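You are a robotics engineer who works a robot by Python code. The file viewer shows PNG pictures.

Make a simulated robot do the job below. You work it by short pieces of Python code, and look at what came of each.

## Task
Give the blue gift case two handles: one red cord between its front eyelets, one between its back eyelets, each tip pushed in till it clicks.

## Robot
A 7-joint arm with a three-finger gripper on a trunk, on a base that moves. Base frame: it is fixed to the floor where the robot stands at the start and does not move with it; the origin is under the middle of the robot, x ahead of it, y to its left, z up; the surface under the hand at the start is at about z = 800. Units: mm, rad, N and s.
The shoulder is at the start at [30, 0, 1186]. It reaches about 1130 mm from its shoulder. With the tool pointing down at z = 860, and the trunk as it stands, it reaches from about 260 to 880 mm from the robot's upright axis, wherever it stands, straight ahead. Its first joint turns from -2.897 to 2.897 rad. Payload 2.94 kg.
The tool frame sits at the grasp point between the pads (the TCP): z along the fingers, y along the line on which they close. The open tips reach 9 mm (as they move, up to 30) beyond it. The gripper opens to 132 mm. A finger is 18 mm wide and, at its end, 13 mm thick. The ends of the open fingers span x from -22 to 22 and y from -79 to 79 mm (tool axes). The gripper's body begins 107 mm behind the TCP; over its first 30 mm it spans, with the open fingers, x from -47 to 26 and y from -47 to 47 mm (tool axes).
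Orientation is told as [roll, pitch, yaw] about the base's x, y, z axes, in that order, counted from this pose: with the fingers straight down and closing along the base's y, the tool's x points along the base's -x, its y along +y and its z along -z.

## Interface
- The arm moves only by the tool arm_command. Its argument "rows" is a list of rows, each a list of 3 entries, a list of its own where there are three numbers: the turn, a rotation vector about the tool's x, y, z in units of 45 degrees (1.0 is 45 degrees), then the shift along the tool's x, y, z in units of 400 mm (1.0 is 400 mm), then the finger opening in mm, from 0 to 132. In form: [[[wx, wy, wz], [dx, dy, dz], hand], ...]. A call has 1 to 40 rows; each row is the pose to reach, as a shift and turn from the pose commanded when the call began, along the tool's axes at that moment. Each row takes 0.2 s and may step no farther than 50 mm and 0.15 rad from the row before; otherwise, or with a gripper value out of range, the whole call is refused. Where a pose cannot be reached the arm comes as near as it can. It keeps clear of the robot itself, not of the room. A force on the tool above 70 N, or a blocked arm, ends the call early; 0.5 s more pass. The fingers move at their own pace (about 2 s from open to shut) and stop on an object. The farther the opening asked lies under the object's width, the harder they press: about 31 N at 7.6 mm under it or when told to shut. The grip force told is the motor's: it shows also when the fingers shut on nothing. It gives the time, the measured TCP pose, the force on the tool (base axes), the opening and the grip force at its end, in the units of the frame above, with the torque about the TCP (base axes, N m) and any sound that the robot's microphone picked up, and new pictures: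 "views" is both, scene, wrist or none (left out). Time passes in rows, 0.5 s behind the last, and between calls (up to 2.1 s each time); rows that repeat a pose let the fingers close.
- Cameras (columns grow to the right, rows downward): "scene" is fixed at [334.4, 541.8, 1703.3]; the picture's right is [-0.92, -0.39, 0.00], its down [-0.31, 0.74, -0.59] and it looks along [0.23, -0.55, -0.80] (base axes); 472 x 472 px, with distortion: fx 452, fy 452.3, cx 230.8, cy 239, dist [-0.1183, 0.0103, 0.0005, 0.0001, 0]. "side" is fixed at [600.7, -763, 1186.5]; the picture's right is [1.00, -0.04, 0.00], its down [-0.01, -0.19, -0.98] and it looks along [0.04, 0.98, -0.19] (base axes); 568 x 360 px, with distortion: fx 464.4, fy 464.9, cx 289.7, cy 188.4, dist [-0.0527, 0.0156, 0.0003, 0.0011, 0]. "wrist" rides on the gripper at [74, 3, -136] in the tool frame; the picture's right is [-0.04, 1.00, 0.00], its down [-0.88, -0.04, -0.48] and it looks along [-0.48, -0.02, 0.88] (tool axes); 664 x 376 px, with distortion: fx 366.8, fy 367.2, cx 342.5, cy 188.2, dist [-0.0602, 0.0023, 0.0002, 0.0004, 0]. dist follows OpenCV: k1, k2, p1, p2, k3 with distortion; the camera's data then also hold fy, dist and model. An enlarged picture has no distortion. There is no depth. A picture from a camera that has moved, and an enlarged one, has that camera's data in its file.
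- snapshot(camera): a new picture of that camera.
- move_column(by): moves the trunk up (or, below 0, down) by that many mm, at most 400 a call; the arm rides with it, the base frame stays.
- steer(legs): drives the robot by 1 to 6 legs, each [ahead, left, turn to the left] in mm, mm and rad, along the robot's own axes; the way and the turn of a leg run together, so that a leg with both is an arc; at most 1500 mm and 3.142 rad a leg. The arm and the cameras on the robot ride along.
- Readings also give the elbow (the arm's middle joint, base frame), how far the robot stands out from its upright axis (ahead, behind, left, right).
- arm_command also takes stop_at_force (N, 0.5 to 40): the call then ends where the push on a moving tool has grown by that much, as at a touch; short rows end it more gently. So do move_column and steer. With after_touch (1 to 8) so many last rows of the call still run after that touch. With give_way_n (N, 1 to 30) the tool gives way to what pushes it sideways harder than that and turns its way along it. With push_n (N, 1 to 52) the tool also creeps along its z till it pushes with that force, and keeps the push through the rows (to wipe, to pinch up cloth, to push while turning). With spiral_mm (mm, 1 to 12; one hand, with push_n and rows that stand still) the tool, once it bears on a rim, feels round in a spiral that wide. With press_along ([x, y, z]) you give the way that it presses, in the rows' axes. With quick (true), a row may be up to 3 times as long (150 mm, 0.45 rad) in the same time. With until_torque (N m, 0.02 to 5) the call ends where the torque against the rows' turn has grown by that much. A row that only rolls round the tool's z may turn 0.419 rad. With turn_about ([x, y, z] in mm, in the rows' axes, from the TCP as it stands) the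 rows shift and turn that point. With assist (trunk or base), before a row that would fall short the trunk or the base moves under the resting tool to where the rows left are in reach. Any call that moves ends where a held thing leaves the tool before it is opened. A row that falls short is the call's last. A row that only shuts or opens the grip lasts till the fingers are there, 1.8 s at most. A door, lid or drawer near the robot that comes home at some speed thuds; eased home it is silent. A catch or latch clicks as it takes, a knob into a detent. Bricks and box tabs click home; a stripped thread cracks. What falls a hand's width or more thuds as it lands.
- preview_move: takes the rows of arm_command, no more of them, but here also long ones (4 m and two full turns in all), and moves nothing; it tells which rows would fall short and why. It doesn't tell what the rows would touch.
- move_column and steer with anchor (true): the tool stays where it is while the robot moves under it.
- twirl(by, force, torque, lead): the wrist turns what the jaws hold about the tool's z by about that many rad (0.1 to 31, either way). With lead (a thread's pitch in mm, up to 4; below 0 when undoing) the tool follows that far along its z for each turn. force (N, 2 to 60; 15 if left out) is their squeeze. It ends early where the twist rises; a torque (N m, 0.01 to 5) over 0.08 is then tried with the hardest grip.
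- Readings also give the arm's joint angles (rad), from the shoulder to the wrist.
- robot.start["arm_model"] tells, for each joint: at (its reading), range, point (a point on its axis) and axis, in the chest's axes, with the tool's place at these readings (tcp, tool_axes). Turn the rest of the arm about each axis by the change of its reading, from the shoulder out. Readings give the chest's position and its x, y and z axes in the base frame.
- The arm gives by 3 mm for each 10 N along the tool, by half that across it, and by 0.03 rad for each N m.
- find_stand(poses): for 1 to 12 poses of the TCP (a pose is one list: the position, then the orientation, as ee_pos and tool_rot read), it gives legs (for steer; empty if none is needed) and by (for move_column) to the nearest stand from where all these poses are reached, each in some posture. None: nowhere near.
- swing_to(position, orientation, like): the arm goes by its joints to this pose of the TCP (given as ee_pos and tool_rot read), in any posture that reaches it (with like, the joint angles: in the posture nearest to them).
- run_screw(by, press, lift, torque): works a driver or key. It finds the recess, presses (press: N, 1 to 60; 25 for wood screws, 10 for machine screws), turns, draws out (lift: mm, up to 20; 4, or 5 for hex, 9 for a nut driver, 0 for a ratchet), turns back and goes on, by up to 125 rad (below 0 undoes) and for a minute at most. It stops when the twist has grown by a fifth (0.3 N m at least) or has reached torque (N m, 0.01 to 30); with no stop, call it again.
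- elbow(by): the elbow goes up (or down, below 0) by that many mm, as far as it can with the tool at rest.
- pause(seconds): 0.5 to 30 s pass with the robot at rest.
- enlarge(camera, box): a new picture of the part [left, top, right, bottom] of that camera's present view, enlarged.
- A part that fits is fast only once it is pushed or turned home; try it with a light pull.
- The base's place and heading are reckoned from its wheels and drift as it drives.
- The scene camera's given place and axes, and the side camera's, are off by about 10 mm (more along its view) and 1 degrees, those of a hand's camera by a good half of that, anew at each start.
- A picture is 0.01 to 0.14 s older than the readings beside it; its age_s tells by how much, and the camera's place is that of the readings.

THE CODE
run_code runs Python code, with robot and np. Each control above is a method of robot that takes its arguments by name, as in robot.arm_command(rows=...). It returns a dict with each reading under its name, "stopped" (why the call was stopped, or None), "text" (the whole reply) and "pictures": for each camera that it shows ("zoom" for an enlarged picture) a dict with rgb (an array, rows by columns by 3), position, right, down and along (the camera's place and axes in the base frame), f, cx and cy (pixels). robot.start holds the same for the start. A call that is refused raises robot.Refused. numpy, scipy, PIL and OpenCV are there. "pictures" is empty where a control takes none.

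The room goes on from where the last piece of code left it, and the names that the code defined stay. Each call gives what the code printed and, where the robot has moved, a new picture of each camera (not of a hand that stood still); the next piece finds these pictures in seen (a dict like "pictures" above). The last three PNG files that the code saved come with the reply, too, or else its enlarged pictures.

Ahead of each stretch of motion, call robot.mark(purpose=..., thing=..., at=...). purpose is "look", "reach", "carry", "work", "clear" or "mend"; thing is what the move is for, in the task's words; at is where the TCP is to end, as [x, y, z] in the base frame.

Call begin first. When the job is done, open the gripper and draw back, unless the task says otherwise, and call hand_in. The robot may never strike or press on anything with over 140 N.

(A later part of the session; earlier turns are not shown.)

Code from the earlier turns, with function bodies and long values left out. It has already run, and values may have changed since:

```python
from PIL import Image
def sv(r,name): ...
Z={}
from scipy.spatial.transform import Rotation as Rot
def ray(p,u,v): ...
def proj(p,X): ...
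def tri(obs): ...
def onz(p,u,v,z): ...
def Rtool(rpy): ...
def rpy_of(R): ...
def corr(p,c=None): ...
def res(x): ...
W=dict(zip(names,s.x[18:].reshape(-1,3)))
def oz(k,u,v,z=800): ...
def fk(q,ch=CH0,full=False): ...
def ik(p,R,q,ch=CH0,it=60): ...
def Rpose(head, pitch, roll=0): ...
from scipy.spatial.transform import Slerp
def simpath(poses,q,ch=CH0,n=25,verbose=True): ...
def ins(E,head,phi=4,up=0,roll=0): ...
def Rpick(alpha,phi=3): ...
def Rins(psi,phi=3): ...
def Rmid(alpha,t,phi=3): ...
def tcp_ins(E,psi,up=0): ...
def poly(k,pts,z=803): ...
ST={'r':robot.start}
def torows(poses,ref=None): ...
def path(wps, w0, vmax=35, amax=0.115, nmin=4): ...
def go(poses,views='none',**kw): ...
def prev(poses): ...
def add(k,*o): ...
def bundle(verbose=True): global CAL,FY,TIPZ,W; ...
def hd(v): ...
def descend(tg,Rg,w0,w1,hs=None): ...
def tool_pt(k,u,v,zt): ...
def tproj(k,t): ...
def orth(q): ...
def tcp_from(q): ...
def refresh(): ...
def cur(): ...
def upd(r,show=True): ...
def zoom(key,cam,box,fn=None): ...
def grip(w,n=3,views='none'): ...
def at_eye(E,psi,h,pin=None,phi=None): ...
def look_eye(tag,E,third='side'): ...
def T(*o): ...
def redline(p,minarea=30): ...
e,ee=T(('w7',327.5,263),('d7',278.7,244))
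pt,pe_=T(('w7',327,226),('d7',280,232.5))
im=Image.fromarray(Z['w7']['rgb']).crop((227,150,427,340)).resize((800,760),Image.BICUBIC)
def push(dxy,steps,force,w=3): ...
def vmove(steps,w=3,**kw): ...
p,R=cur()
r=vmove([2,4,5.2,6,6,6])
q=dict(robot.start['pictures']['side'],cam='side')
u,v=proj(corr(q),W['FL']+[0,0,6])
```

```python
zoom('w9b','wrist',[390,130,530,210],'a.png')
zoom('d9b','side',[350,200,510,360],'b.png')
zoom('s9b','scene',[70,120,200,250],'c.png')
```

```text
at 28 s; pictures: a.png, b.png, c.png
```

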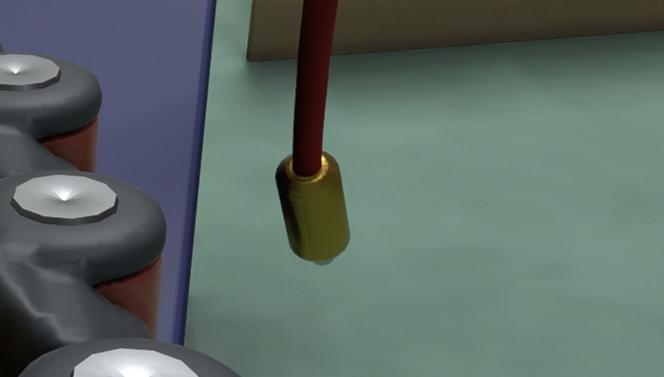

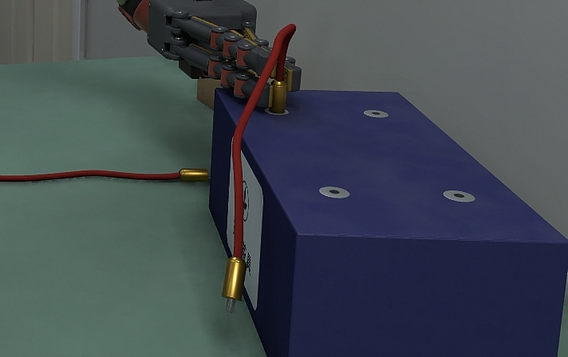

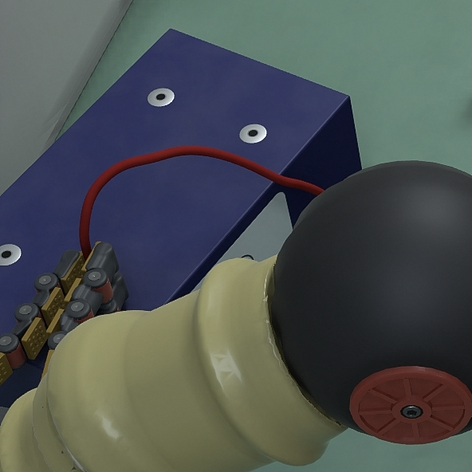

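```python
r1=T(('w9b',307,168),('d9b',238,260));f1=T(('w9b',319,238),('d9b',232,296));p1=T(('w9b',322,260),('d9b',229.5,313))
print(r1,f1,p1);ax=p1[0]-r1[0];print(ax/np.linalg.norm(ax),np.linalg.norm(ax))
nrm=np.array([-(W['cFL']-W['cFR'])[1],(W['cFL']-W['cFR'])[0],0]);nrm/=np.linalg.norm(nrm)
print([ (x[0]-W['cFL'])@nrm for x in(r1,f1,p1)],nrm)
def brass(p):
    im=p['rgb'].astype(float);return (im[...,0]>1.6*im[...,2])&(im[...,1]>1.3*im[...,2])&(im[...,1]>0.6*im[...,0])&(im[...,0]>30)
for i in range(3):
    p=zoom('t','side',[350,200,510,360]);m=brass(p);m[:230]=0;vs,us=np.nonzero(m);print(us.mean(),vs.mean(),len(us))
def cordpts(kw,ks,lst,tr=(120,420),umin=0):
    m=redline(Z[ks]);vs,us=np.nonzero(m);sel=us>umin;us,vs=us[sel],vs[sel];q=corr(Z[ks])
    for u,v in lst:
        o,d=ray(corr(Z[kw]),u,v);ts=np.linspace(*tr,401)
        pr=np.array([proj(q,o+d*t) for t in ts]);ds=np.array([np.min((us-a)**2+(vs-b)**2) for a,b in pr])
        ok=np.where(ds<1.5)[0]
        print((u,v),(o+d*ts[ok[0]],o+d*ts[ok[-1]]) if len(ok) else None)
cordpts('s9b','d9b',[(88,205),(110,170),(160,155),(200,152),(250,166),(290,182),(320,191)],(950,1250),220)
```

```text
(array([ 799.48, -131.43,  867.  ]), [0.2, 0.2]) (array([ 793.67, -140.69,  846.03]), [0.0, 0.0]) (array([ 790.98, -146.79,  837.24]), [0.3, 0.3])
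[-0.25 -0.44 -0.86] 34.55702157796311
[np.float64(21.22642582281024), np.float64(26.100455895971898), np.float64(28.17182768739535)] [-1.   0.1  0. ]
233.35100286532952 278.17621776504296 698
233.3715925394548 278.1822094691535 697
233.31942446043166 278.2014388489209 695
(88, 205) (array([874.04,  22.25, 989.2 ]), array([877.58,  18.88, 984.55]))
(110, 170) (array([870.71,  -1.77, 998.03]), array([873.44,  -4.51, 994.48]))
(160, 155) (array([851.24, -27.23, 994.56]), array([856.09, -32.52, 987.96]))
(200, 152) (array([838.2 , -49.1 , 981.88]), array([846.45, -58.7 , 970.16]))
(250, 166) (array([806.73, -55.19, 975.36]), array([821.97, -74.28, 952.07]))
(290, 182) (array([803.7 , -88.54, 930.58]), array([808.84, -95.39, 922.17]))
(320, 191) (array([ 799.82, -114.73,  898.42]), array([ 804.45, -121.21,  890.48]))
at 28 s; pictures: 083_zoom.png, 084_zoom.png, 085_zoom.png
```

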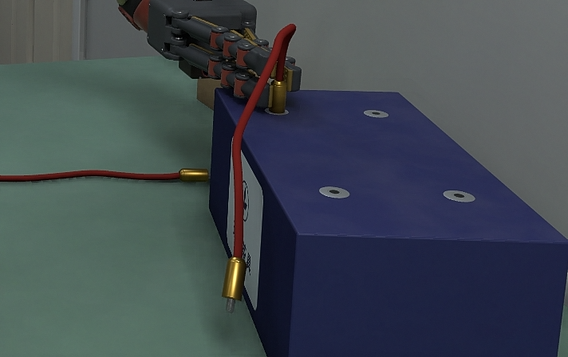

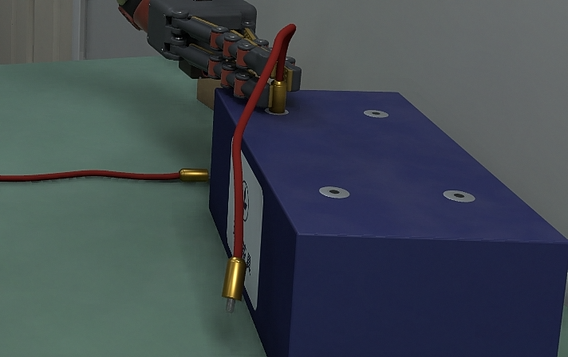

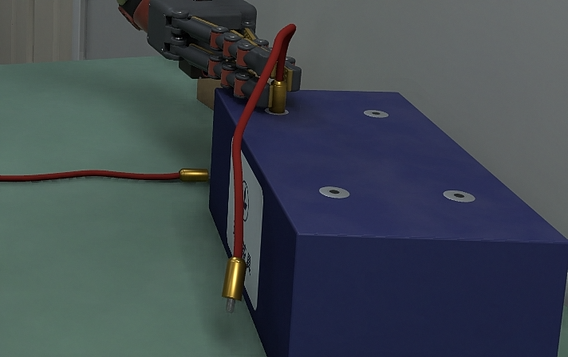

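```python
def release(back=55,up=25,w=32,lower=1.8):
    p,R=cur();p=p-[0,0,lower]
    a=[(p,R,w)]*3
    zb=-R[:,2].copy();zb[2]=0;zb/=np.linalg.norm(zb)
    for f,g in((.05,.05),(.2,.15),(.45,.35),(.7,.62),(.9,.87),(1,1)): a.append((p+zb*back*f+[0,0,up*g],R,w))
    return a
pl=release()
robot.mark(purpose='clear',thing='first tip, seated in the front left eyelet',at=pl[-1][0].tolist())
r=go(pl)
zoom('w10b','wrist',[380,150,520,230],'a.png')
zoom('d10b','side',[350,200,510,360],'b.png')
```

```text
{'stopped': None, 'time_s': 30.0, 'ee_pos': [866.1, 110.9, 967.0], 'tool_rot': [0.129, 1.534, 1.84], 'contact_force': [-0.2, 0.1, 0.7], 'wrist_torque': [-0.01, 0.02, 0.0], 'width': 31.5, 'grip_force': 0.1} q [-29.  70.  18.  44. -74. 104. -46.]
["joints allow a turn about the tool's z of: [4.014, -2.094]"]
at 30 s; pictures: scene, wrist, side, a.png, b.png
```

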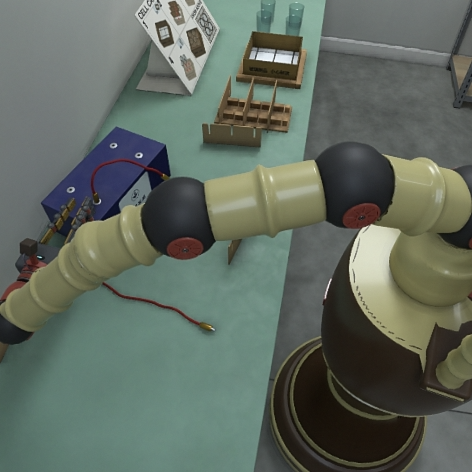

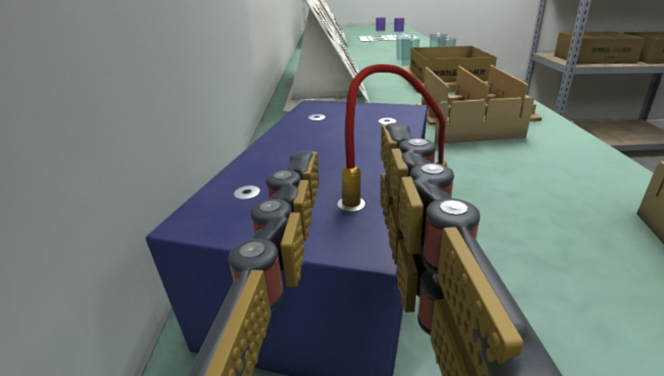

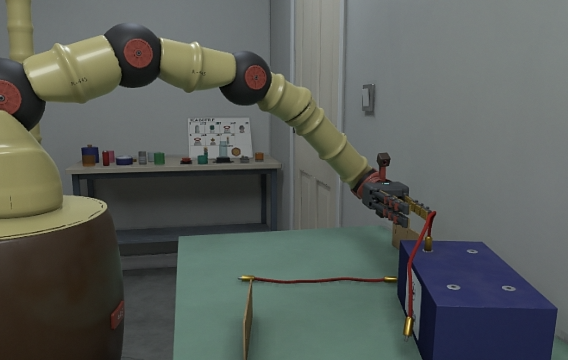

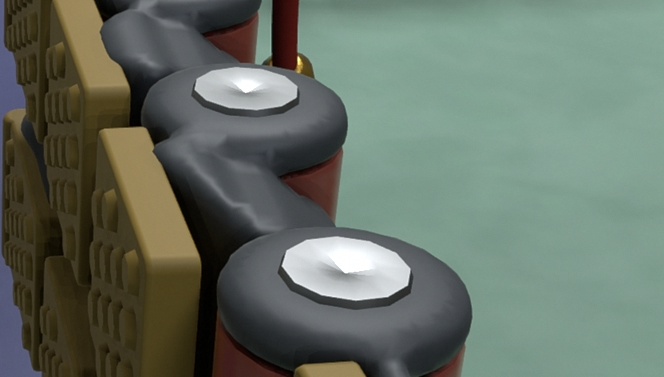

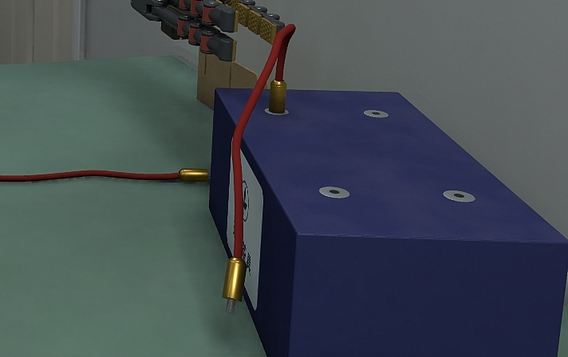

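```python
zoom('s10b','scene',[130,135,209,214],'a.png')
def boxpts(x,y,z,st=8):
    g=[np.linspace(a,b,max(2,int(abs(b-a)/st)+1)) for a,b in(x,y,z)]
    return np.array(np.meshgrid(*g)).reshape(3,-1).T
def handpts(w):
    h=w/2;D={}
    D['fing']=np.vstack([boxpts((-22,22),(h,h+13),(0,28.5),4),boxpts((-9,9),(-h-13,-h),(0,28.5),4),boxpts((-25,25),(h,h+18),(-58,2)),boxpts((-12,12),(-h-18,-h),(-58,2)),
        boxpts((-22,22),(h,max(42,h+18)),(-107,-58)),boxpts((-9,9),(-max(42,h+18),-h),(-107,-58))])
    D['body']=np.vstack([boxpts((-26,26),(-47,47),(-172,-107),12),boxpts((-47,-26),(-22,22),(-163,-120),12)])
    D['cam']=boxpts((62,106),(-14,20),(-175,-132),12)
    th=np.linspace(0,2*np.pi,16,endpoint=False)
    D['wrist']=np.vstack([np.c_[43*np.cos(th),43*np.sin(th),np.full(16,z)] for z in np.arange(-310,-170,15)])
    return D
ex=-nrm;ey=np.array([-ex[1],ex[0],0]);cc=np.mean([W[k] for k in('cFL','cFR','cBL','cBR')],axis=0)
def sdbox(X,c,ex,hx,hy,z0,z1):
    ey=np.array([-ex[1],ex[0],0]);d=X-c
    q=np.c_[np.abs(d@ex)-hx,np.abs(d@ey)-hy,np.abs(X[:,2]-(z0+z1)/2)-(z1-z0)/2]
    return np.linalg.norm(np.maximum(q,0),axis=1)+np.minimum(q.max(1),0)
def seg(X,a,b,top):
    a=np.array([*a,0.]);b=np.array([*b,0.]);e=(b-a)/np.linalg.norm(b-a);return sdbox(X,(a+b)/2,e,np.linalg.norm(b-a)/2,2,790,top)
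def capsd(X,pts,r):
    pts=np.array(pts,float);best=np.full(len(X),1e9)
    for a,b in zip(pts[:-1],pts[1:]):
        t=np.clip((X-a)@(b-a)/((b-a)@(b-a)),0,1);best=np.minimum(best,np.linalg.norm(X-a-t[:,None]*(b-a),axis=1))
    return best-r
CORDS={'A':[W['FL'],W['FL']+[0,0,45],[876,20,987],[872,-3,996],[853,-30,991],[842,-54,976],[820,-72,955],[806,-92,926],[802,-118,894],r1[0]]}
def clear(p,R,w):
    out={}
    for k,T_ in handpts(w).items():
        X=p+T_@R.T
        ds={'case':sdbox(X,cc,ex,80,150,790,915.3).min(),'table':X[:,2].min()-801,'div1':seg(X,(558,14),(554,-154),875).min(),'div2':seg(X,(947,265),(919,432),875).min(),
            'div3':seg(X,(786,-349),(624,-389),875).min(),'wall':((np.array([1033,107,0])-X)@np.array([.98,.19,0])).min(),'sheet':seg(X,(915,-540),(1100,-508),1100).min()}
        for c,pts in CORDS.items(): ds['cord'+c]=capsd(X,pts,3).min()
        for o,d in ds.items():
            if o not in out or d<out[o][0]: out[o]=(round(float(d),1),k)
    return {o:v for o,v in out.items() if v[0]<45}
def Rgrasp(ax,psi,phi,up=True):
    # pin axis ax; tool z has heading psi, leaning phi toward the pin
    ax=ax/np.linalg.norm(ax);h=np.array([np.cos(np.radians(psi)),np.sin(np.radians(psi)),0])
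    u=h+np.array([0,0,-(h@ax)/ax[2]]);u/=np.linalg.norm(u)
    c,s_=np.cos(np.radians(phi)),np.sin(np.radians(phi))
    z=c*u+s_*ax;x=-(c*ax-s_*u)*(1 if up else -1)
    return np.c_[x,np.cross(z,x),z]
axA=ax/np.linalg.norm(ax);faceA=p1[0]-axA*9.5
ch=np.array(ST['r']['chest position']);qn=np.array(ST['r']['joint angles'])
print(fk(qn,ch)[0],cur()[0])
for psi in(-5,5,15,25):
  for phi in(0,5):
    R=Rgrasp(axA,psi,phi);p=faceA-R@np.array([-26.5,0,22.5])
    q,e_=ik(p,R,np.radians([25,40,40,70,120,50,30]),ch,200)
    print(psi,phi,p,'pitch %.0f'%np.degrees(np.arcsin(-R[2,2])),np.degrees(q).round(0),'%.3f'%e_,clear(p,R,28))
```

```text
[864.64 107.87 974.33] [865.7  109.41 967.97]
-5 0 [ 778.04 -128.88  873.48] pitch 13 [ 18.   6.  95.  64. 164.  62. -23.] 0.026 {'case': (6.7, 'fing'), 'div1': (8.1, 'wrist'), 'cordA': (10.9, 'fing')}
-5 5 [ 780.82 -128.25  874.53] pitch 18 [ 18.   3.  95.  65. 164.  55. -22.] 0.059 {'case': (2.8, 'fing'), 'div1': (26.5, 'wrist'), 'cordA': (10.8, 'fing')}
5 0 [ 778.55 -132.65  875.28] pitch 18 [ 23.  22.  65.  86. 151.  65. -21.] 0.000 {'case': (2.1, 'fing'), 'div1': (28.2, 'wrist'), 'cordA': (10.8, 'fing')}
5 5 [ 781.27 -131.62  876.14] pitch 23 [ 21.  20.  64.  87. 154.  59. -21.] 0.000 {'case': (-1.6, 'fing'), 'cordA': (10.8, 'fing')}
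15 0 [ 779.72 -136.17  876.77] pitch 22 [ 28.  24.  59.  86. 133.  60. -13.] 0.000 {'case': (-1.8, 'fing'), 'cordA': (10.5, 'fing')}
15 5 [ 782.32 -134.77  877.46] pitch 27 [ 26.  21.  59.  87. 136.  53. -12.] 0.000 {'case': (-5.3, 'fing'), 'cordA': (10.5, 'fing')}
25 0 [ 781.43 -139.37  877.93] pitch 26 [ 31.  27.  54.  84. 117.  57.  -2.] 0.000 {'case': (-5.0, 'fing'), 'cordA': (10.2, 'fing')}
25 5 [ 783.85 -137.63  878.5 ] pitch 30 [ 29.  25.  53.  86. 118.  51.  -1.] 0.000 {'case': (-8.1, 'fing'), 'cordA': (10.2, 'fing')}
at 30 s; pictures: a.png
```

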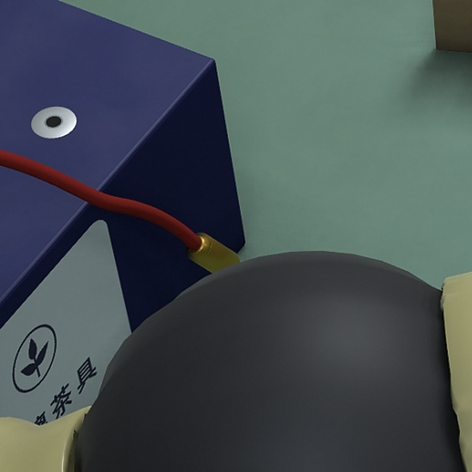

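```python
q=corr(Z['d10b']);print(q['f'])
for k in('cFL','cFR','FL','FR','BR','bFL'): print(k,W[k],proj(q,W[k]),proj(corr(Z['s10b']),W[k]))
print(proj(q,r1[0]),proj(q,r1[0]-nrm*21),proj(corr(Z['s10b']),r1[0]))
print(T(('s10b',197,243),('d10b',238,260)),T(('s10b',197,243),('d10b',238,260),('w10b',285,68)))
for w in(22,26):
  for psi,phi in((-10,0),(-5,0),(0,0),(5,0),(5,-4),(10,-4),(15,-4),(15,-8)):
    R=Rgrasp(axA,psi,phi);p=faceA-R@np.array([-26.5,0,23.5])
    print(w,psi,phi,clear(p,R,w))
```

```text
1021.0
cFL [843.95 102.3  914.27] [214.28  88.02] [-216.11  549.78]
cFR [ 814.71 -193.03  914.11] [297.27 233.92] [213.96  60.2 ]
FL [877.25  33.82 915.44] [276.88 111.02] [-195.15  391.99]
FR [ 859.95 -133.45  914.89] [333.89 192.61] [ 53.51 122.5 ]
BR [ 939.28 -141.64  914.97] [458.55 196.19] [-99.98  62.11]
bFL [844.73 102.77 800.93] [209.09 208.14] [-146.44  718.17]
[238.32 259.99] [270.29 261.02] [194.56 243.67]
(array([ 798.84, -132.1 ,  867.21]), [0.2, 0.2]) (array([ 798.46, -131.69,  866.89]), [0.5, 0.8, 1.1])
22 -10 0 {'case': (10.3, 'fing'), 'table': (43.4, 'body'), 'div1': (-1.9, 'wrist'), 'cordA': (7.4, 'fing')}
22 -5 0 {'case': (8.1, 'fing'), 'div1': (8.3, 'wrist'), 'cordA': (7.8, 'fing')}
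22 0 0 {'case': (5.9, 'fing'), 'div1': (18.9, 'wrist'), 'cordA': (8.0, 'fing')}
22 5 0 {'case': (4.0, 'fing'), 'div1': (27.9, 'wrist'), 'cordA': (7.9, 'fing')}
22 5 -4 {'case': (7.1, 'fing'), 'div1': (15.4, 'wrist'), 'cordA': (7.8, 'fing')}
22 10 -4 {'case': (5.1, 'fing'), 'div1': (26.2, 'wrist'), 'cordA': (7.6, 'fing')}
22 15 -4 {'case': (3.3, 'fing'), 'div1': (42.7, 'wrist'), 'cordA': (7.5, 'fing')}
22 15 -8 {'case': (6.3, 'fing'), 'div1': (33.5, 'wrist'), 'cordA': (7.6, 'fing')}
26 -10 0 {'case': (10.2, 'fing'), 'table': (43.4, 'body'), 'div1': (-1.9, 'wrist'), 'cordA': (9.4, 'fing')}
26 -5 0 {'case': (7.8, 'fing'), 'div1': (8.3, 'wrist'), 'cordA': (9.8, 'fing')}
26 0 0 {'case': (5.5, 'fing'), 'div1': (18.9, 'wrist'), 'cordA': (10.0, 'fing')}
26 5 0 {'case': (3.4, 'fing'), 'div1': (27.9, 'wrist'), 'cordA': (9.8, 'fing')}
26 5 -4 {'case': (6.5, 'fing'), 'div1': (15.4, 'wrist'), 'cordA': (9.8, 'fing')}
26 10 -4 {'case': (4.4, 'fing'), 'div1': (26.2, 'wrist'), 'cordA': (9.6, 'fing')}
26 15 -4 {'case': (2.4, 'fing'), 'div1': (42.7, 'wrist'), 'cordA': (9.5, 'fing')}
26 15 -8 {'case': (5.4, 'fing'), 'div1': (33.5, 'wrist'), 'cordA': (9.6, 'fing')}
at 30 s; pictures: none, as the robot has not moved
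```

```python
RgA=Rgrasp(axA,4,0);pgA=faceA-RgA@np.array([-27.3,0,23.0]);ppre=pgA-RgA[:,2]*42
qpre,e_=ik(ppre,RgA,np.radians([23,22,60,86,151,65,-21]),ch,200);print(np.degrees(qpre).round(0),e_)
def jpath(qa,qb,pb,Rb,ts,bump,w,dq=None):
    pa,Ra=cur();out=[];fa=fk(qa,ch)[0];fb=fk(qb,ch)[0]
    for t in ts:
        q=qa*(1-t)+qb*t+(0 if dq is None else np.radians(dq)*np.sin(np.pi*t));p,R=fk(q,ch)
        p=p+(pa-fa)*(1-t)+(pb-fb)*t+np.array(bump)*np.sin(np.pi*t)
        out.append((p,R,w))
    return out+[(pb,Rb,w)]
wps=jpath(qn,qpre,ppre,RgA,[.15,.3,.45,.6,.75,.88],[-50,0,130],28)
pl=path(wps,32,vmax=35,amax=0.125)
q=qn.copy()
for i,(p,R,w) in enumerate(pl):
    q,e_=ik(p,R,q,ch)
    if i%2==0 or i==len(pl)-1: print(i,p.round(0),np.degrees(q).round(0),'%.3f'%e_,clear(p,R,w))
prev(pl)
```

```text
[ 25.  19.  65.  93. 150.  69. -23.] 1.546958985201925e-07
0 [856. 102. 964.] [-28.  70.  19.  45. -72. 104. -45.] 0.000 {'case': (24.3, 'fing'), 'cordA': (38.9, 'fing')}
2 [807.  70. 947.] [-26.  63.  22.  50. -61. 102. -43.] 0.000 {'case': (16.0, 'fing'), 'cordA': (40.7, 'fing')}
4 [750.  45. 932.] [-23.  58.  25.  56. -49. 100. -42.] 0.000 {'case': (42.5, 'fing')}
6 [695.  38. 927.] [-21.  52.  27.  60. -37.  98. -41.] 0.000 {}
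8 [637.  45. 929.] [-19.  47.  29.  65. -25.  97. -40.] 0.000 {}
10 [584.  60. 931.] [-16.  42.  32.  70. -14.  95. -39.] 0.000 {'div1': (39.4, 'fing')}
12 [551.  77. 936.] [-12.  39.  33.  74.  -3.  93. -38.] 0.000 {}
14 [527. 106. 947.] [ -9.  36.  34.  77.   8.  92. -37.] 0.000 {}
16 [510. 139. 963.] [ -7.  32.  36.  81.  20.  91. -36.] 0.000 {}
18 [507. 164. 977.] [ -4.  29.  37.  85.  31.  89. -35.] 0.000 {}
20 [522. 185. 992.] [ -1.  27.  38.  88.  41.  88. -33.] 0.000 {}
22 [ 546.  202. 1005.] [  2.  25.  39.  91.  52.  86. -31.] 0.000 {}
24 [ 573.  206. 1009.] [  5.  24.  41.  93.  63.  83. -31.] 0.000 {}
26 [ 608.  196. 1009.] [  8.  23.  42.  95.  73.  82. -30.] 0.000 {}
28 [ 649.  176. 1008.] [ 11.  23.  43.  97.  83.  80. -29.] 0.000 {}
30 [ 684.  151. 1006.] [ 13.  22.  44.  99.  94.  78. -28.] 0.000 {}
32 [716. 112. 996.] [ 15.  22.  46. 100. 105.  76. -28.] 0.000 {}
34 [743.  59. 975.] [ 18.  24.  47. 100. 116.  75. -27.] 0.000 {}
36 [750.   4. 953.] [ 20.  24.  49. 101. 126.  74. -28.] 0.000 {}
38 [748. -55. 928.] [ 23.  25.  51. 102. 137.  74. -27.] 0.000 {'case': (40.9, 'fing'), 'cordA': (25.0, 'fing')}
40 [ 743. -110.  901.] [ 24.  27.  52. 102. 147.  73. -26.] 0.000 {'case': (41.2, 'fing'), 'div1': (28.7, 'body'), 'cordA': (24.8, 'fing')}
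42 [ 738. -135.  889.] [ 25.  28.  52. 101. 151.  73. -26.] 0.000 {'case': (42.3, 'fing'), 'div1': (18.3, 'body'), 'cordA': (32.2, 'fing')}
Traceback (most recent call last):
  File "code33", line 17, in <module>
    prev(pl)
    ~~~~^^^^
  File "code11", line 36, in prev
    def prev(poses): print(len(poses),robot.preview_move(rows=torows(poses))['text'])
                                      ~~~~~~~~~~~~~~~~~~^^^^^^^^^^^^^^^^^^^^
Refused: the rows must be a list of 1 to 40 entries
at 30 s; pictures: none, as the robot has not moved
```

```python
for psi in(-15,-20,-25,-30,-35,-45):
  for phi in(8,12,16,20):
    R=Rgrasp(axA,psi,phi);c_,s_=np.cos(np.radians(phi)),np.sin(np.radians(phi))
    # sleeve axis passes (-6.5, 23) ; face 20.5 mm along it
    fp=np.array([-6.5,0,23.0])+20.5*np.array([-c_,0,s_])
    p=faceA-R@fp
    q,e_=ik(p,R,np.radians([-10,40,40,70,-130,70,-40]),ch,300)
    print(psi,phi,'pitch %.0f'%np.degrees(np.arcsin(-R[2,2])),np.degrees(q).round(0),'%.3f'%e_,{k:v for k,v in clear(p,R,24).items() if k!='cordA'})
```

```text
-15 8 pitch 15 [   6.    5.   95.   64. -164.   59.  -35.] 0.014 {'case': (7.5, 'fing'), 'div1': (17.5, 'wrist')}
-15 12 pitch 18 [   5.   27.   56.   94. -164.   69.  -32.] 0.000 {'case': (5.8, 'fing'), 'div1': (32.7, 'wrist')}
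-15 16 pitch 22 [   4.   26.   55.   95. -160.   63.  -34.] 0.000 {'case': (4.2, 'fing')}
-15 20 pitch 25 [   3.   25.   53.   95. -156.   58.  -36.] 0.000 {'case': (2.7, 'fing')}
-20 8 pitch 12 [   3.   31.   57.   91. -158.   77.  -31.] 0.000 {'case': (6.9, 'fing'), 'div1': (6.3, 'wrist')}
-20 12 pitch 16 [   2.   30.   56.   92. -155.   72.  -32.] 0.000 {'case': (6.0, 'fing'), 'div1': (22.6, 'wrist')}
-20 16 pitch 19 [   1.   28.   54.   93. -151.   67.  -34.] 0.000 {'case': (5.2, 'fing'), 'div1': (39.1, 'wrist')}
-20 20 pitch 22 [  -0.   27.   53.   94. -147.   62.  -37.] 0.000 {'case': (4.0, 'fing')}
-25 8 pitch 9 [  -1.   34.   57.   88. -150.   80.  -31.] 0.000 {'case': (4.6, 'fing'), 'table': (39.5, 'body'), 'div1': (-0.7, 'wrist')}
-25 12 pitch 13 [  -2.   32.   55.   90. -147.   75.  -33.] 0.000 {'case': (3.8, 'fing'), 'div1': (12.0, 'wrist')}
-25 16 pitch 16 [  -3.   31.   54.   91. -143.   70.  -35.] 0.000 {'case': (3.0, 'fing'), 'div1': (29.4, 'wrist')}
-25 20 pitch 19 [  -3.   30.   52.   91. -139.   65.  -37.] 0.000 {'case': (2.3, 'fing')}
-30 8 pitch 6 [  -4.   37.   56.   85. -142.   82.  -32.] 0.000 {'case': (2.5, 'fing'), 'table': (31.9, 'body'), 'div1': (0.5, 'wrist')}
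-30 12 pitch 10 [  -5.   35.   55.   87. -139.   78.  -33.] 0.000 {'case': (1.7, 'fing'), 'table': (40.8, 'body'), 'div1': (6.6, 'wrist')}
-30 16 pitch 13 [  -5.   34.   53.   88. -135.   73.  -35.] 0.000 {'case': (1.0, 'fing'), 'div1': (24.2, 'wrist')}
-30 20 pitch 17 [  -6.   33.   52.   89. -132.   69.  -38.] 0.000 {'case': (0.3, 'fing'), 'div1': (43.3, 'wrist')}
-35 8 pitch 3 [  -7.   40.   55.   82. -134.   85.  -32.] 0.000 {'case': (0.6, 'fing'), 'table': (24.4, 'body'), 'div1': (2.4, 'wrist')}
-35 12 pitch 7 [  -7.   38.   54.   84. -131.   80.  -34.] 0.000 {'case': (-0.2, 'fing'), 'table': (33.3, 'body'), 'div1': (14.8, 'wrist')}
-35 16 pitch 10 [  -8.   37.   52.   85. -128.   76.  -36.] 0.000 {'case': (-0.9, 'fing'), 'table': (42.2, 'body'), 'div1': (29.6, 'wrist')}
-35 20 pitch 14 [  -8.   36.   51.   86. -125.   72.  -38.] 0.000 {'case': (-1.5, 'fing')}
-45 8 pitch -2 [ -10.   47.   52.   75. -121.   89.  -34.] 0.000 {'case': (-2.7, 'fing'), 'table': (8.7, 'body'), 'div1': (43.5, 'wrist')}
-45 12 pitch 1 [ -11.   45.   51.   76. -118.   85.  -36.] 0.000 {'case': (-3.3, 'fing'), 'table': (19.1, 'body')}
-45 16 pitch 5 [ -11.   44.   50.   77. -115.   81.  -37.] 0.000 {'case': (-3.9, 'fing'), 'table': (28.0, 'body')}
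-45 20 pitch 8 [ -12.   42.   49.   78. -112.   78.  -39.] 0.000 {'case': (-4.5, 'fing'), 'table': (37.0, 'body')}
at 30 s; pictures: none, as the robot has not moved
```

```python
PHI2=16;c_,s_=np.cos(np.radians(PHI2)),np.sin(np.radians(PHI2))
FP2=np.array([-6.5,0,22.5])+20*np.array([-c_,0,s_])
RgA=Rgrasp(axA,-21,PHI2);pgA=faceA-RgA@FP2;ppre=pgA-RgA[:,2]*36
p0,Ra=cur();sl=Slerp([0,1],Rot.from_matrix([Ra,RgA]))
wps=[([812,105,972],sl(.25).as_matrix(),30),([755,20,945],sl(.62).as_matrix(),28),([738,-75,910],sl(.93).as_matrix(),28),(ppre,RgA,28)]
pl=path(wps,32,vmax=28,amax=0.1)
def check(pl,every=2):
    q=np.array(ST['r']['joint angles']);ch=np.array(ST['r']['chest position'])
    for i,(p,R,w) in enumerate(pl):
        q,e_=ik(p,R,q,ch)
        if i%every==0 or i==len(pl)-1: print(i,np.array(p).round(0),np.degrees(q).round(0),'%.3f'%e_,clear(p,R,max(w,13)))
check(pl)
more=[(pgA-RgA[:,2]*18,RgA,26),(pgA,RgA,26)]
Ri=Rins(-24,PHI2);pi_=W['FR']-Ri@(FP2+9.5*np.array([-c_,0,s_]))
more2=[(pgA+[-5,5,40],RgA,26),(pgA+[5,10,80],RgA,26),(pi_+[-30,0,30],Ri,26),(pi_+[0,0,15],Ri,26),(pi_+[0,0,-9],Ri,26)]
prev(pl+more+more2)
```

```text
0 [860. 109. 969.] [-29.  68.  19.  46. -74. 102. -45.] 0.000 {'case': (29.2, 'fing')}
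2 [830. 108. 972.] [-31.  58.  26.  58. -77.  97. -42.] 0.000 {'case': (39.8, 'fing')}
4 [801.  99. 971.] [-32.  49.  32.  70. -82.  90. -40.] 0.000 {'case': (39.6, 'fing')}
6 [773.  64. 960.] [-31.  40.  38.  82. -90.  84. -37.] 0.000 {'case': (39.5, 'fing')}
8 [755.  19. 945.] [ -27.   34.   43.   92. -103.   78.  -33.] 0.000 {}
10 [743. -29. 929.] [ -19.   29.   47.  100. -120.   75.  -31.] 0.000 {}
12 [738. -77. 909.] [  -9.   27.   49.  103. -138.   73.  -31.] 0.000 {'div1': (44.2, 'body'), 'cordA': (35.9, 'fing')}
14 [ 750. -100.  891.] [  -4.   29.   49.  102. -147.   72.  -32.] 0.000 {'case': (38.9, 'fing'), 'div1': (39.1, 'wrist'), 'cordA': (21.1, 'fing')}
15 [ 753. -104.  886.] [  -3.   29.   49.  101. -148.   72.  -32.] 0.000 {'case': (35.3, 'fing'), 'div1': (36.9, 'wrist'), 'cordA': (17.3, 'fing')}
23 every row is in reach
at 30 s; pictures: scene, wrist, side
```

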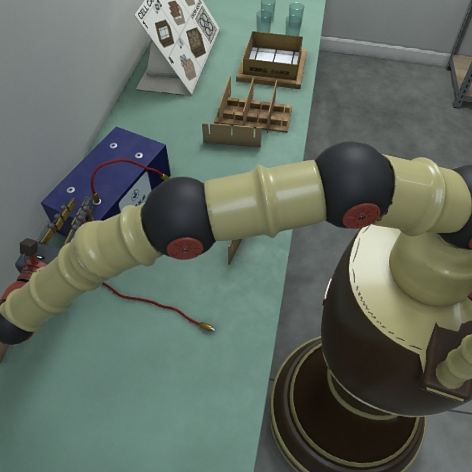

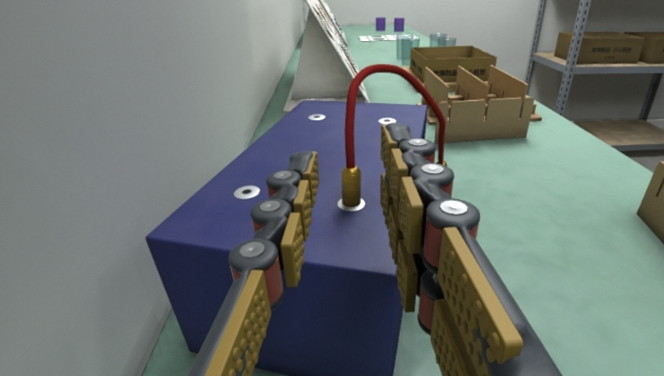

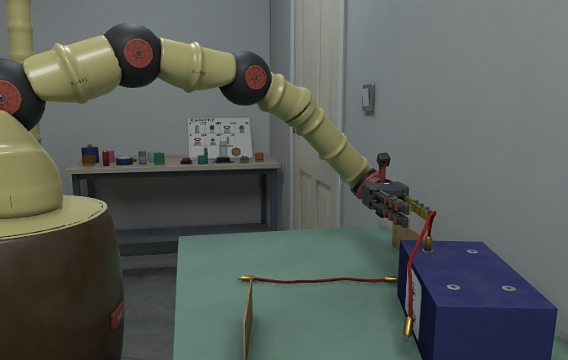

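```python
robot.mark(purpose='reach',thing='second tip of the first red cord',at=pgA.tolist())
r=go(pl)
def look_at(tag,X,sw=(70,40)):
    q=robot.snapshot(camera='wrist')['pictures']['wrist'];q['cam']='wrist';u,v=proj(corr(q),X)
    zoom('w'+tag,'wrist',[u-sw[0],v-sw[1],u+sw[0],v+sw[1]],'a.png')
    q=dict(robot.start['pictures']['side'],cam='side');u,v=proj(corr(q),X);v=min(v,330)
    zoom('d'+tag,'side',[u-47,v-30,u+48,v+30],'b.png')
    q=dict(robot.start['pictures']['scene'],cam='scene');u,v=proj(corr(q),X)
    zoom('s'+tag,'scene',[u-39,v-39,u+40,v+40],'c.png')
look_at('11',faceA-axA*10)
p,R=cur();print(p,ppre,np.degrees(Rot.from_matrix(R.T@RgA).as_rotvec()))
for k in 'wds': print(k,[proj(corr(Z[k+'11']),X) for X in(r1[0],faceA,p1[0])])
```

```text
{'stopped': None, 'time_s': 33.5, 'ee_pos': [752.4, -103.5, 885.7], 'tool_rot': [1.02, 0.938, -2.545], 'contact_force': [0.9, 0.1, 0.5], 'wrist_torque': [0.01, -0.02, 0.03], 'width': 28.6, 'grip_force': 0.0} q [  -3.   29.   49.  102. -147.   72.  -32.]
["joints allow a turn about the tool's z of: [3.665, -2.443]"]
[ 753.46 -102.92  886.64] [ 753.08 -104.28  886.34] [ 0.31 -0.44  0.01]
w [array([328.61,  95.23]), array([332.54, 246.13]), array([333.88, 297.5 ])]
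d [array([286.33, 115.83]), array([270.39, 216.87]), array([264.25, 255.74])]
s [array([218.42, 220.06]), array([249.13, 240.91]), array([260.48, 248.61])]
at 34 s; pictures: scene, wrist, side, a.png, b.png, c.png
```

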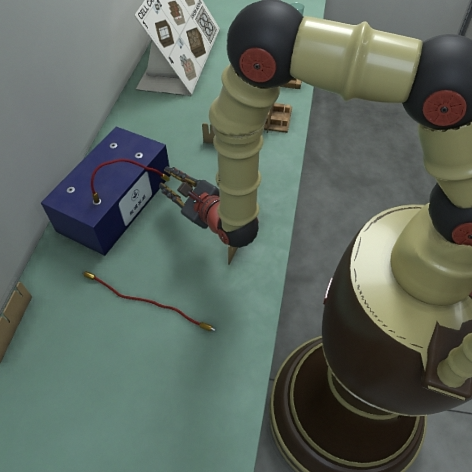

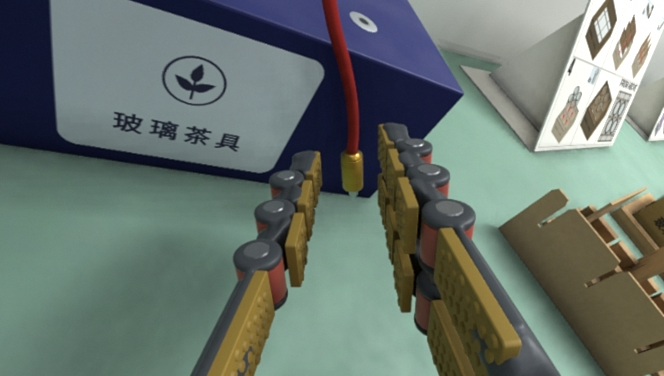

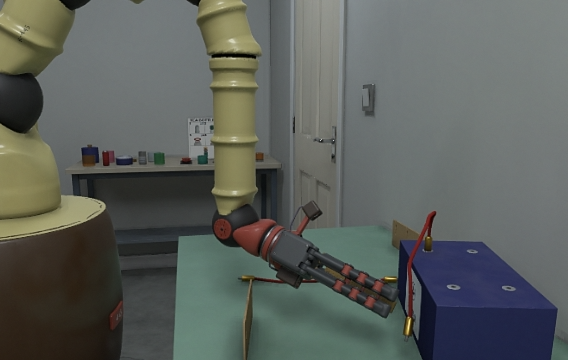

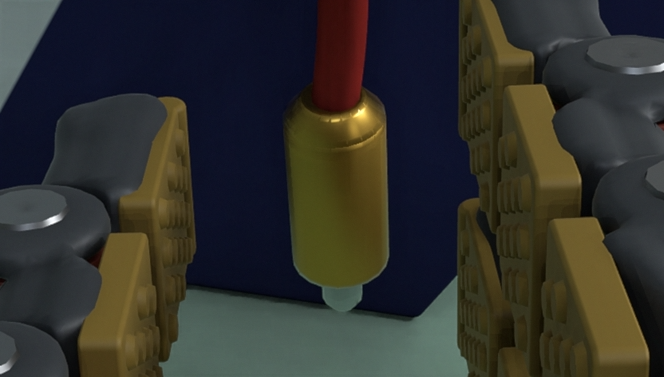

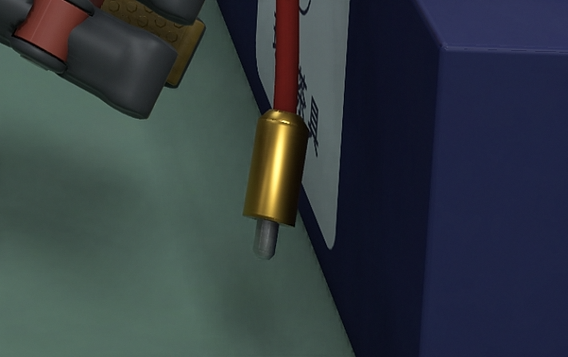

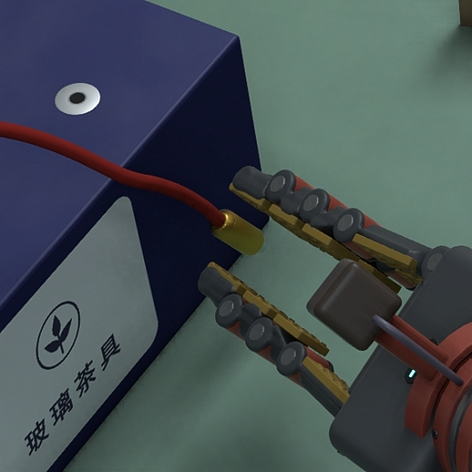

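```python
r2=T(('w11',338,103),('d11',285,112),('s11',218,219));f2=T(('w11',341,258),('d11',269.5,220),('s11',251,242));p2=T(('w11',342,306),('d11',264,258))
print(r2,f2,p2)
r2=T(('w11',338,103),('d11',285,112));f2=T(('w11',341,258),('d11',269.5,220))
print(r2,f2)
ax2=p2[0]-r2[0];print(np.linalg.norm(ax2));ax2/=np.linalg.norm(ax2);print(ax2,axA)
p,R=cur();print([R.T@(x[0]-p) for x in(r2,f2,p2)],FP2)
print('FR seen',proj(corr(Z['s11']),W['FR']))
for t in([9,-14.3,28.3],[-9,-14.3,28.3],[-4,14.3,28.3],[-22,14.3,28.3]): print(t,tproj('w11',t),tproj('d11',t),tproj('s11',t))
RgA=Rgrasp(ax2,-21,PHI2);pgA=f2[0]-RgA@FP2;print(pgA,clear(pgA,RgA,24),np.degrees(Rot.from_matrix(R.T@RgA).as_rotvec()))
```

```text
(array([ 798.85, -131.61,  867.76]), [1.0, 0.4, 0.7]) (array([ 792.53, -143.41,  844.76]), [0.7, 0.4, 0.5]) (array([ 790.25, -147.97,  837.05]), [0.4, 0.4])
(array([ 798.45, -131.95,  867.85]), [0.7, 0.7]) (array([ 792.37, -143.84,  844.98]), [0.5, 0.5])
35.672102856549095
[-0.23 -0.45 -0.86] [-0.25 -0.44 -0.86]
[array([-2.94,  1.91, 56.64]), array([-28.34,   1.8 ,  64.17]), array([-37.14,   1.78,  66.78])] [-25.73   0.    28.01]
FR seen [77.21 98.75]
[9, -14.3, 28.3] [183.38  99.74] [201.78  24.95] [212.55 259.45]
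[-9, -14.3, 28.3] [194.28 253.58] [171.97  87.19] [242.06 278.86]
[-4, 14.3, 28.3] [458.41 204.53] [175.11  58.15] [271.47 217.12]
[-22, 14.3, 28.3] [456.92 349.44] [143.91 123.17] [300.08 236.87]
[ 781.34 -122.17  874.23] {'case': (5.6, 'fing'), 'table': (44.9, 'fing'), 'div1': (31.0, 'wrist'), 'cordA': (7.9, 'fing')} [-0.2   0.52  0.28]
at 34 s; pictures: none, as the robot has not moved
```

```python
pl=path([(pgA-RgA[:,2]*15,RgA,24),(pgA,RgA,24)],28,vmax=9)
robot.mark(purpose='reach',thing='second tip of the first red cord',at=pgA.tolist())
r=go(pl)
look_at('12',f2[0]-ax2*10)
p,R=cur();print(p,pgA,R.T@(f2[0]-p),R.T@(r2[0]-p))
for k in 'wds': print(k,[proj(corr(Z[k+'12']),X) for X in(r2[0],f2[0],p2[0])])
```

```text
{'stopped': None, 'time_s': 35.4, 'ee_pos': [780.0, -123.3, 875.8], 'tool_rot': [1.025, 0.947, -2.54], 'contact_force': [-0.3, -0.7, -0.1], 'wrist_torque': [0.01, 0.0, 0.0], 'width': 23.5, 'grip_force': 0.0} q [   0.   33.   48.   97. -150.   71.  -32.]
["joints allow a turn about the tool's z of: [3.665, -2.443]"]
[ 781.91 -123.51  873.42] [ 781.34 -122.17  874.23] [-24.83  -0.42  26.74] [ 0.61 -0.47 19.37]
w [array([329.03,  74.5 ]), array([335.59, 250.26]), array([337.69, 303.62])]
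d [array([288.82, 107.83]), array([273.71, 215.37]), array([268.39, 253.23])]
s [array([214.9, 224.3]), array([246.51, 246.  ]), array([257.2 , 253.29])]
at 35 s; pictures: scene, wrist, side, a.png, b.png, c.png
```

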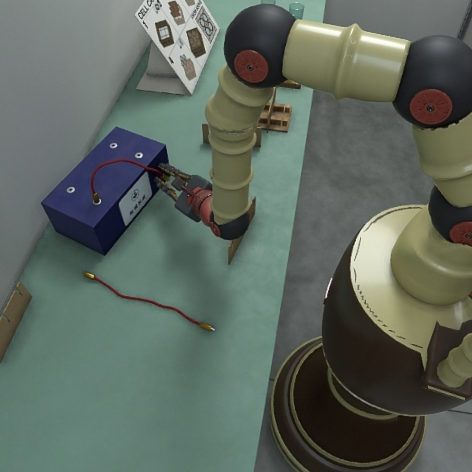

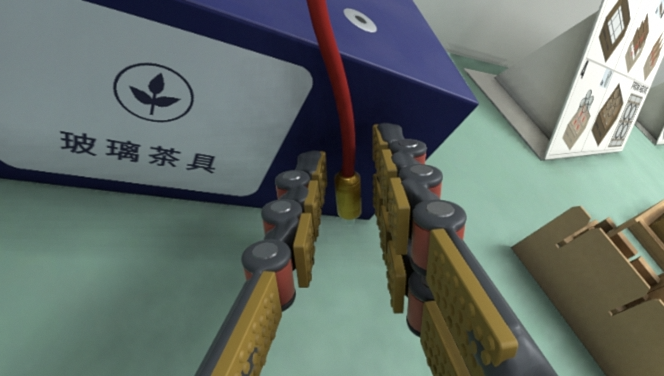

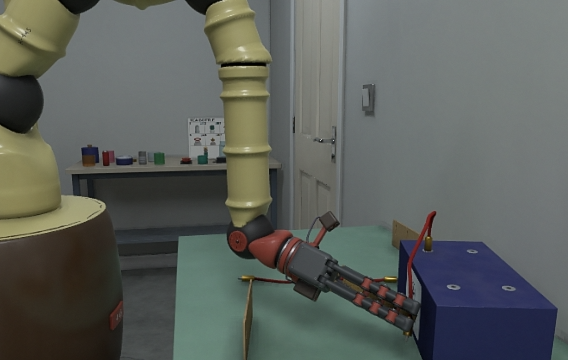

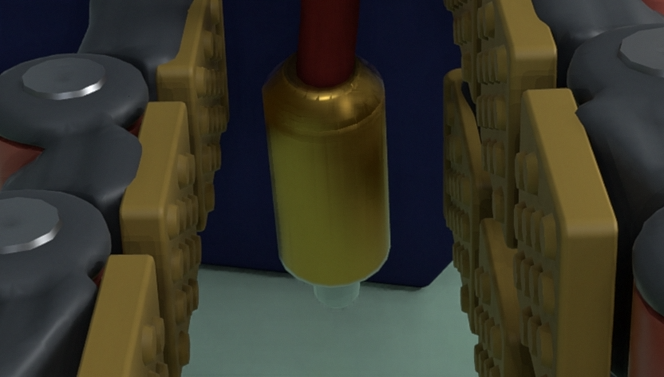

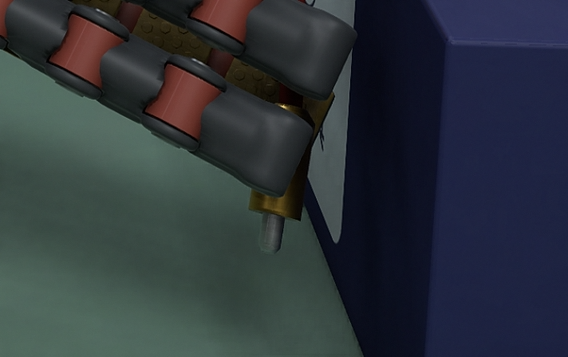

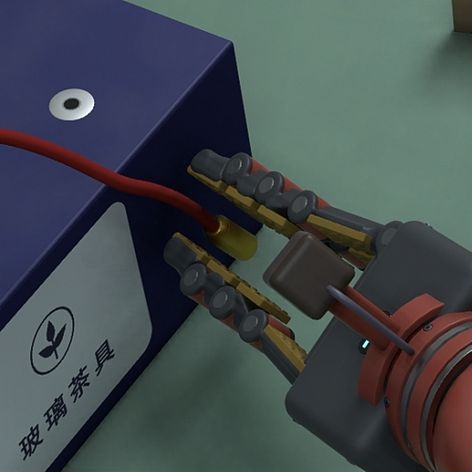

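```python
sh=[1.1/400,-0.3/400,-0.4/400]
r=upd(robot.arm_command(rows=[[[0,0,0],sh,24],[[0,0,0],sh,24],[[0,0,0],sh,3],[[0,0,0],sh,3]],views='none'))
look_at('13',f2[0]-ax2*10)
p,R=cur();print(p,R.T@(f2[0]-p),R.T@(r2[0]-p))
```

```text
{'stopped': None, 'time_s': 37.2, 'ee_pos': [781.8, -123.0, 875.5], 'tool_rot': [1.025, 0.945, -2.54], 'contact_force': [0.0, -0.4, -0.2], 'wrist_torque': [0.01, 0.02, 0.02], 'width': 12.9, 'grip_force': 25.8} q [  -0.   33.   48.   97. -150.   71.  -33.]
['mean force: [-0.18, -0.21, -0.32]', "joints allow a turn about the tool's z of: [3.665, -2.443]"]
[ 781.9  -121.14  874.45] [-26.42   0.93  28.19] [-0.98  0.96 20.8 ]
at 37 s; pictures: scene, wrist, side, a.png, b.png, c.png
```

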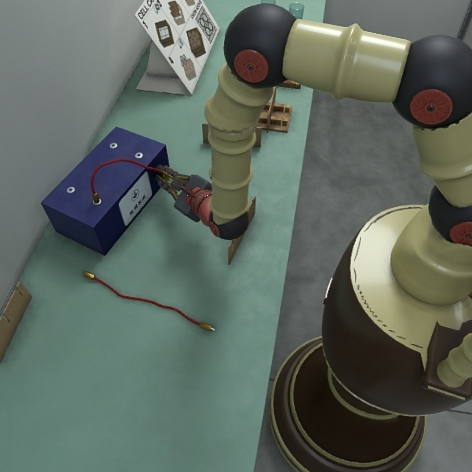

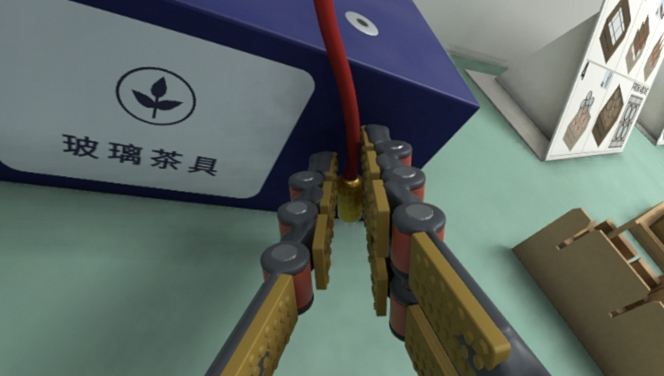

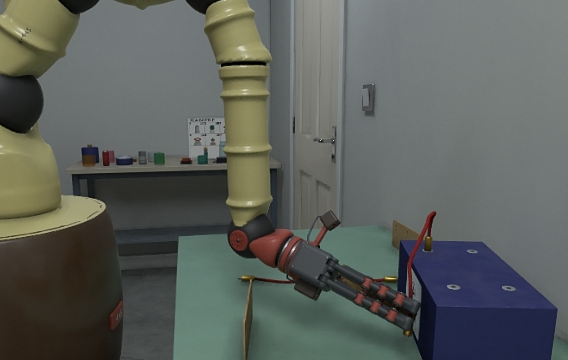

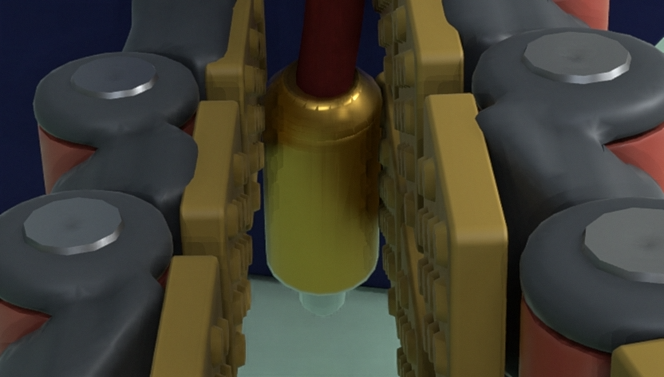

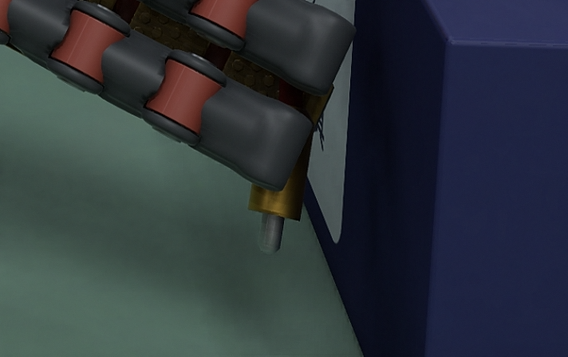

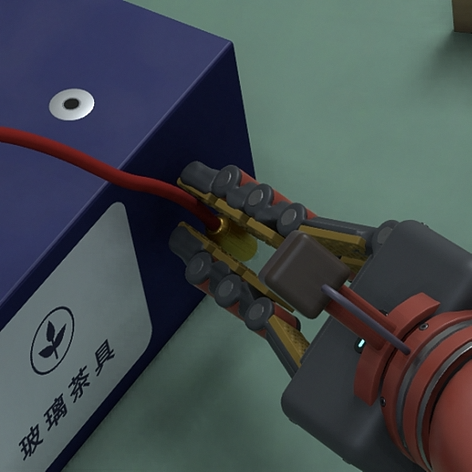

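```python
PHI=16.2;PIN=np.array([-35.0,0.1,30.2]);PSI=-22
pe,Re=at_eye('FR',PSI,7)
p0,Ra=cur();sl=Slerp([0,1],Rot.from_matrix([Ra,Re]))
pl=path([(p0+[-2,1,35],sl(.2).as_matrix(),3),(p0+[12,0,85],sl(.7).as_matrix(),3),(pe+[-14,0,17],Re,3),(pe,Re,3)],3,vmax=18,amax=0.07)
CA_=CORDS.pop('A');check(pl);prev(pl)
print([round(float(sdbox((p+R@PIN)[None],cc,ex,80,150,790,915.3)[0]),1) for p,R,w in pl])
```

```text
0 [ 781. -121.  880.] [  -1.   32.   48.   97. -150.   70.  -32.] 0.000 {'case': (6.3, 'fing'), 'div1': (37.5, 'wrist')}
2 [ 780. -120.  906.] [  -0.   28.   47.  100. -151.   69.  -28.] 0.000 {'case': (7.9, 'fing')}
4 [ 783. -120.  932.] [   1.   25.   47.  102. -153.   67.  -22.] 0.000 {'case': (8.4, 'fing')}
6 [ 791. -121.  954.] [   2.   22.   47.  103. -156.   65.  -15.] 0.000 {'case': (17.4, 'fing')}
8 [ 812. -124.  975.] [   3.   21.   46.  102. -159.   63.   -7.] 0.000 {'case': (30.9, 'fing')}
10 [ 835. -126.  977.] [   4.   22.   45.   99. -160.   61.   -5.] 0.000 {'case': (32.0, 'fing')}
12 [ 842. -126.  964.] [   4.   25.   45.   97. -160.   61.   -5.] 0.000 {'case': (19.6, 'fing')}
13 every row is in reach
[28.7, 29.2, 29.1, 27.8, 24.7, 20.2, 14.5, 9.6, 17.7, 23.5, 19.2, 11.3, 6.6]
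at 37 s; pictures: scene, wrist, side
```

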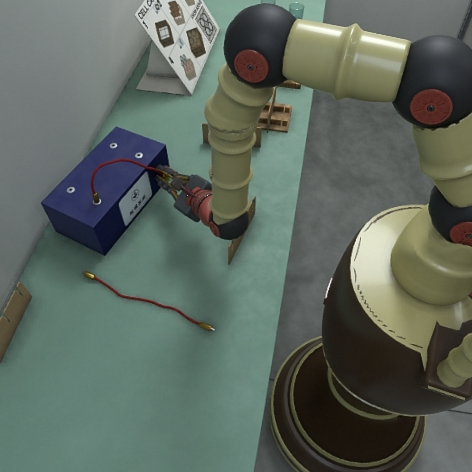

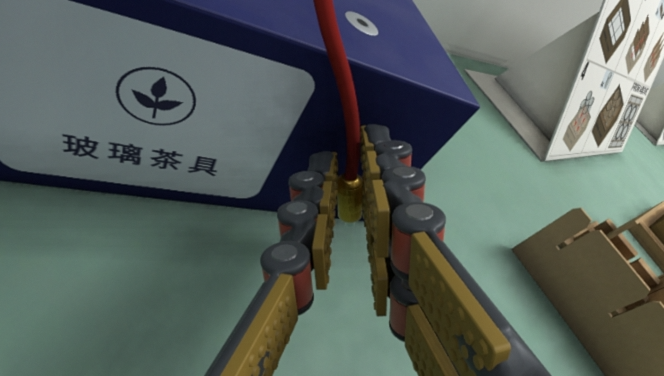

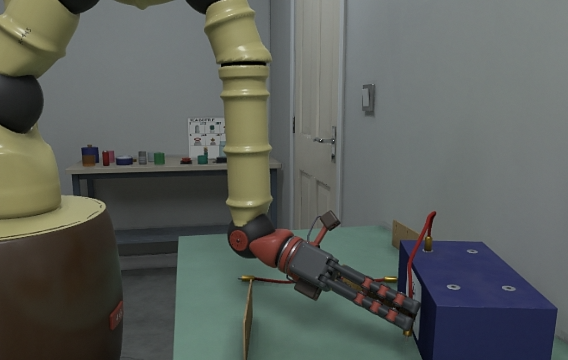

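```python
PSI=-26
pe,Re=at_eye('FR',PSI,7)
sl=Slerp([0,1],Rot.from_matrix([Ra,Re]))
pl=path([(p0+[-4,2,35],sl(.2).as_matrix(),3),(p0+[8,1,88],sl(.7).as_matrix(),3),(pe+[-14,0,17],Re,3),(pe,Re,3)],3,vmax=16,amax=0.07)
robot.mark(purpose='carry',thing='second tip of the red cord to the front right eyelet',at=pe.tolist())
r=go(pl)
look_eye('14','FR')
```

```text
{'stopped': None, 'time_s': 40.4, 'ee_pos': [843.2, -127.0, 965.5], 'tool_rot': [-0.015, 1.289, 2.673], 'contact_force': [-0.5, -0.5, -0.4], 'wrist_torque': [-0.05, 0.0, 0.01], 'width': 12.9, 'grip_force': 25.9} q [   2.   24.   45.   97. -153.   61.   -6.]
["joints allow a turn about the tool's z of: [3.142, -2.793]"]
tcp [ 843.2  -124.36  964.66] pin-eye [0.61 0.66 7.75]
w eye [329.02 256.08] pin [317.89 200.87]
d eye [275.17 247.97] pin [278.75 217.37]
s eye [240.   243.68] pin [234.78 230.92]
at 40 s; pictures: scene, wrist, side, a.png, b.png, c.png
```

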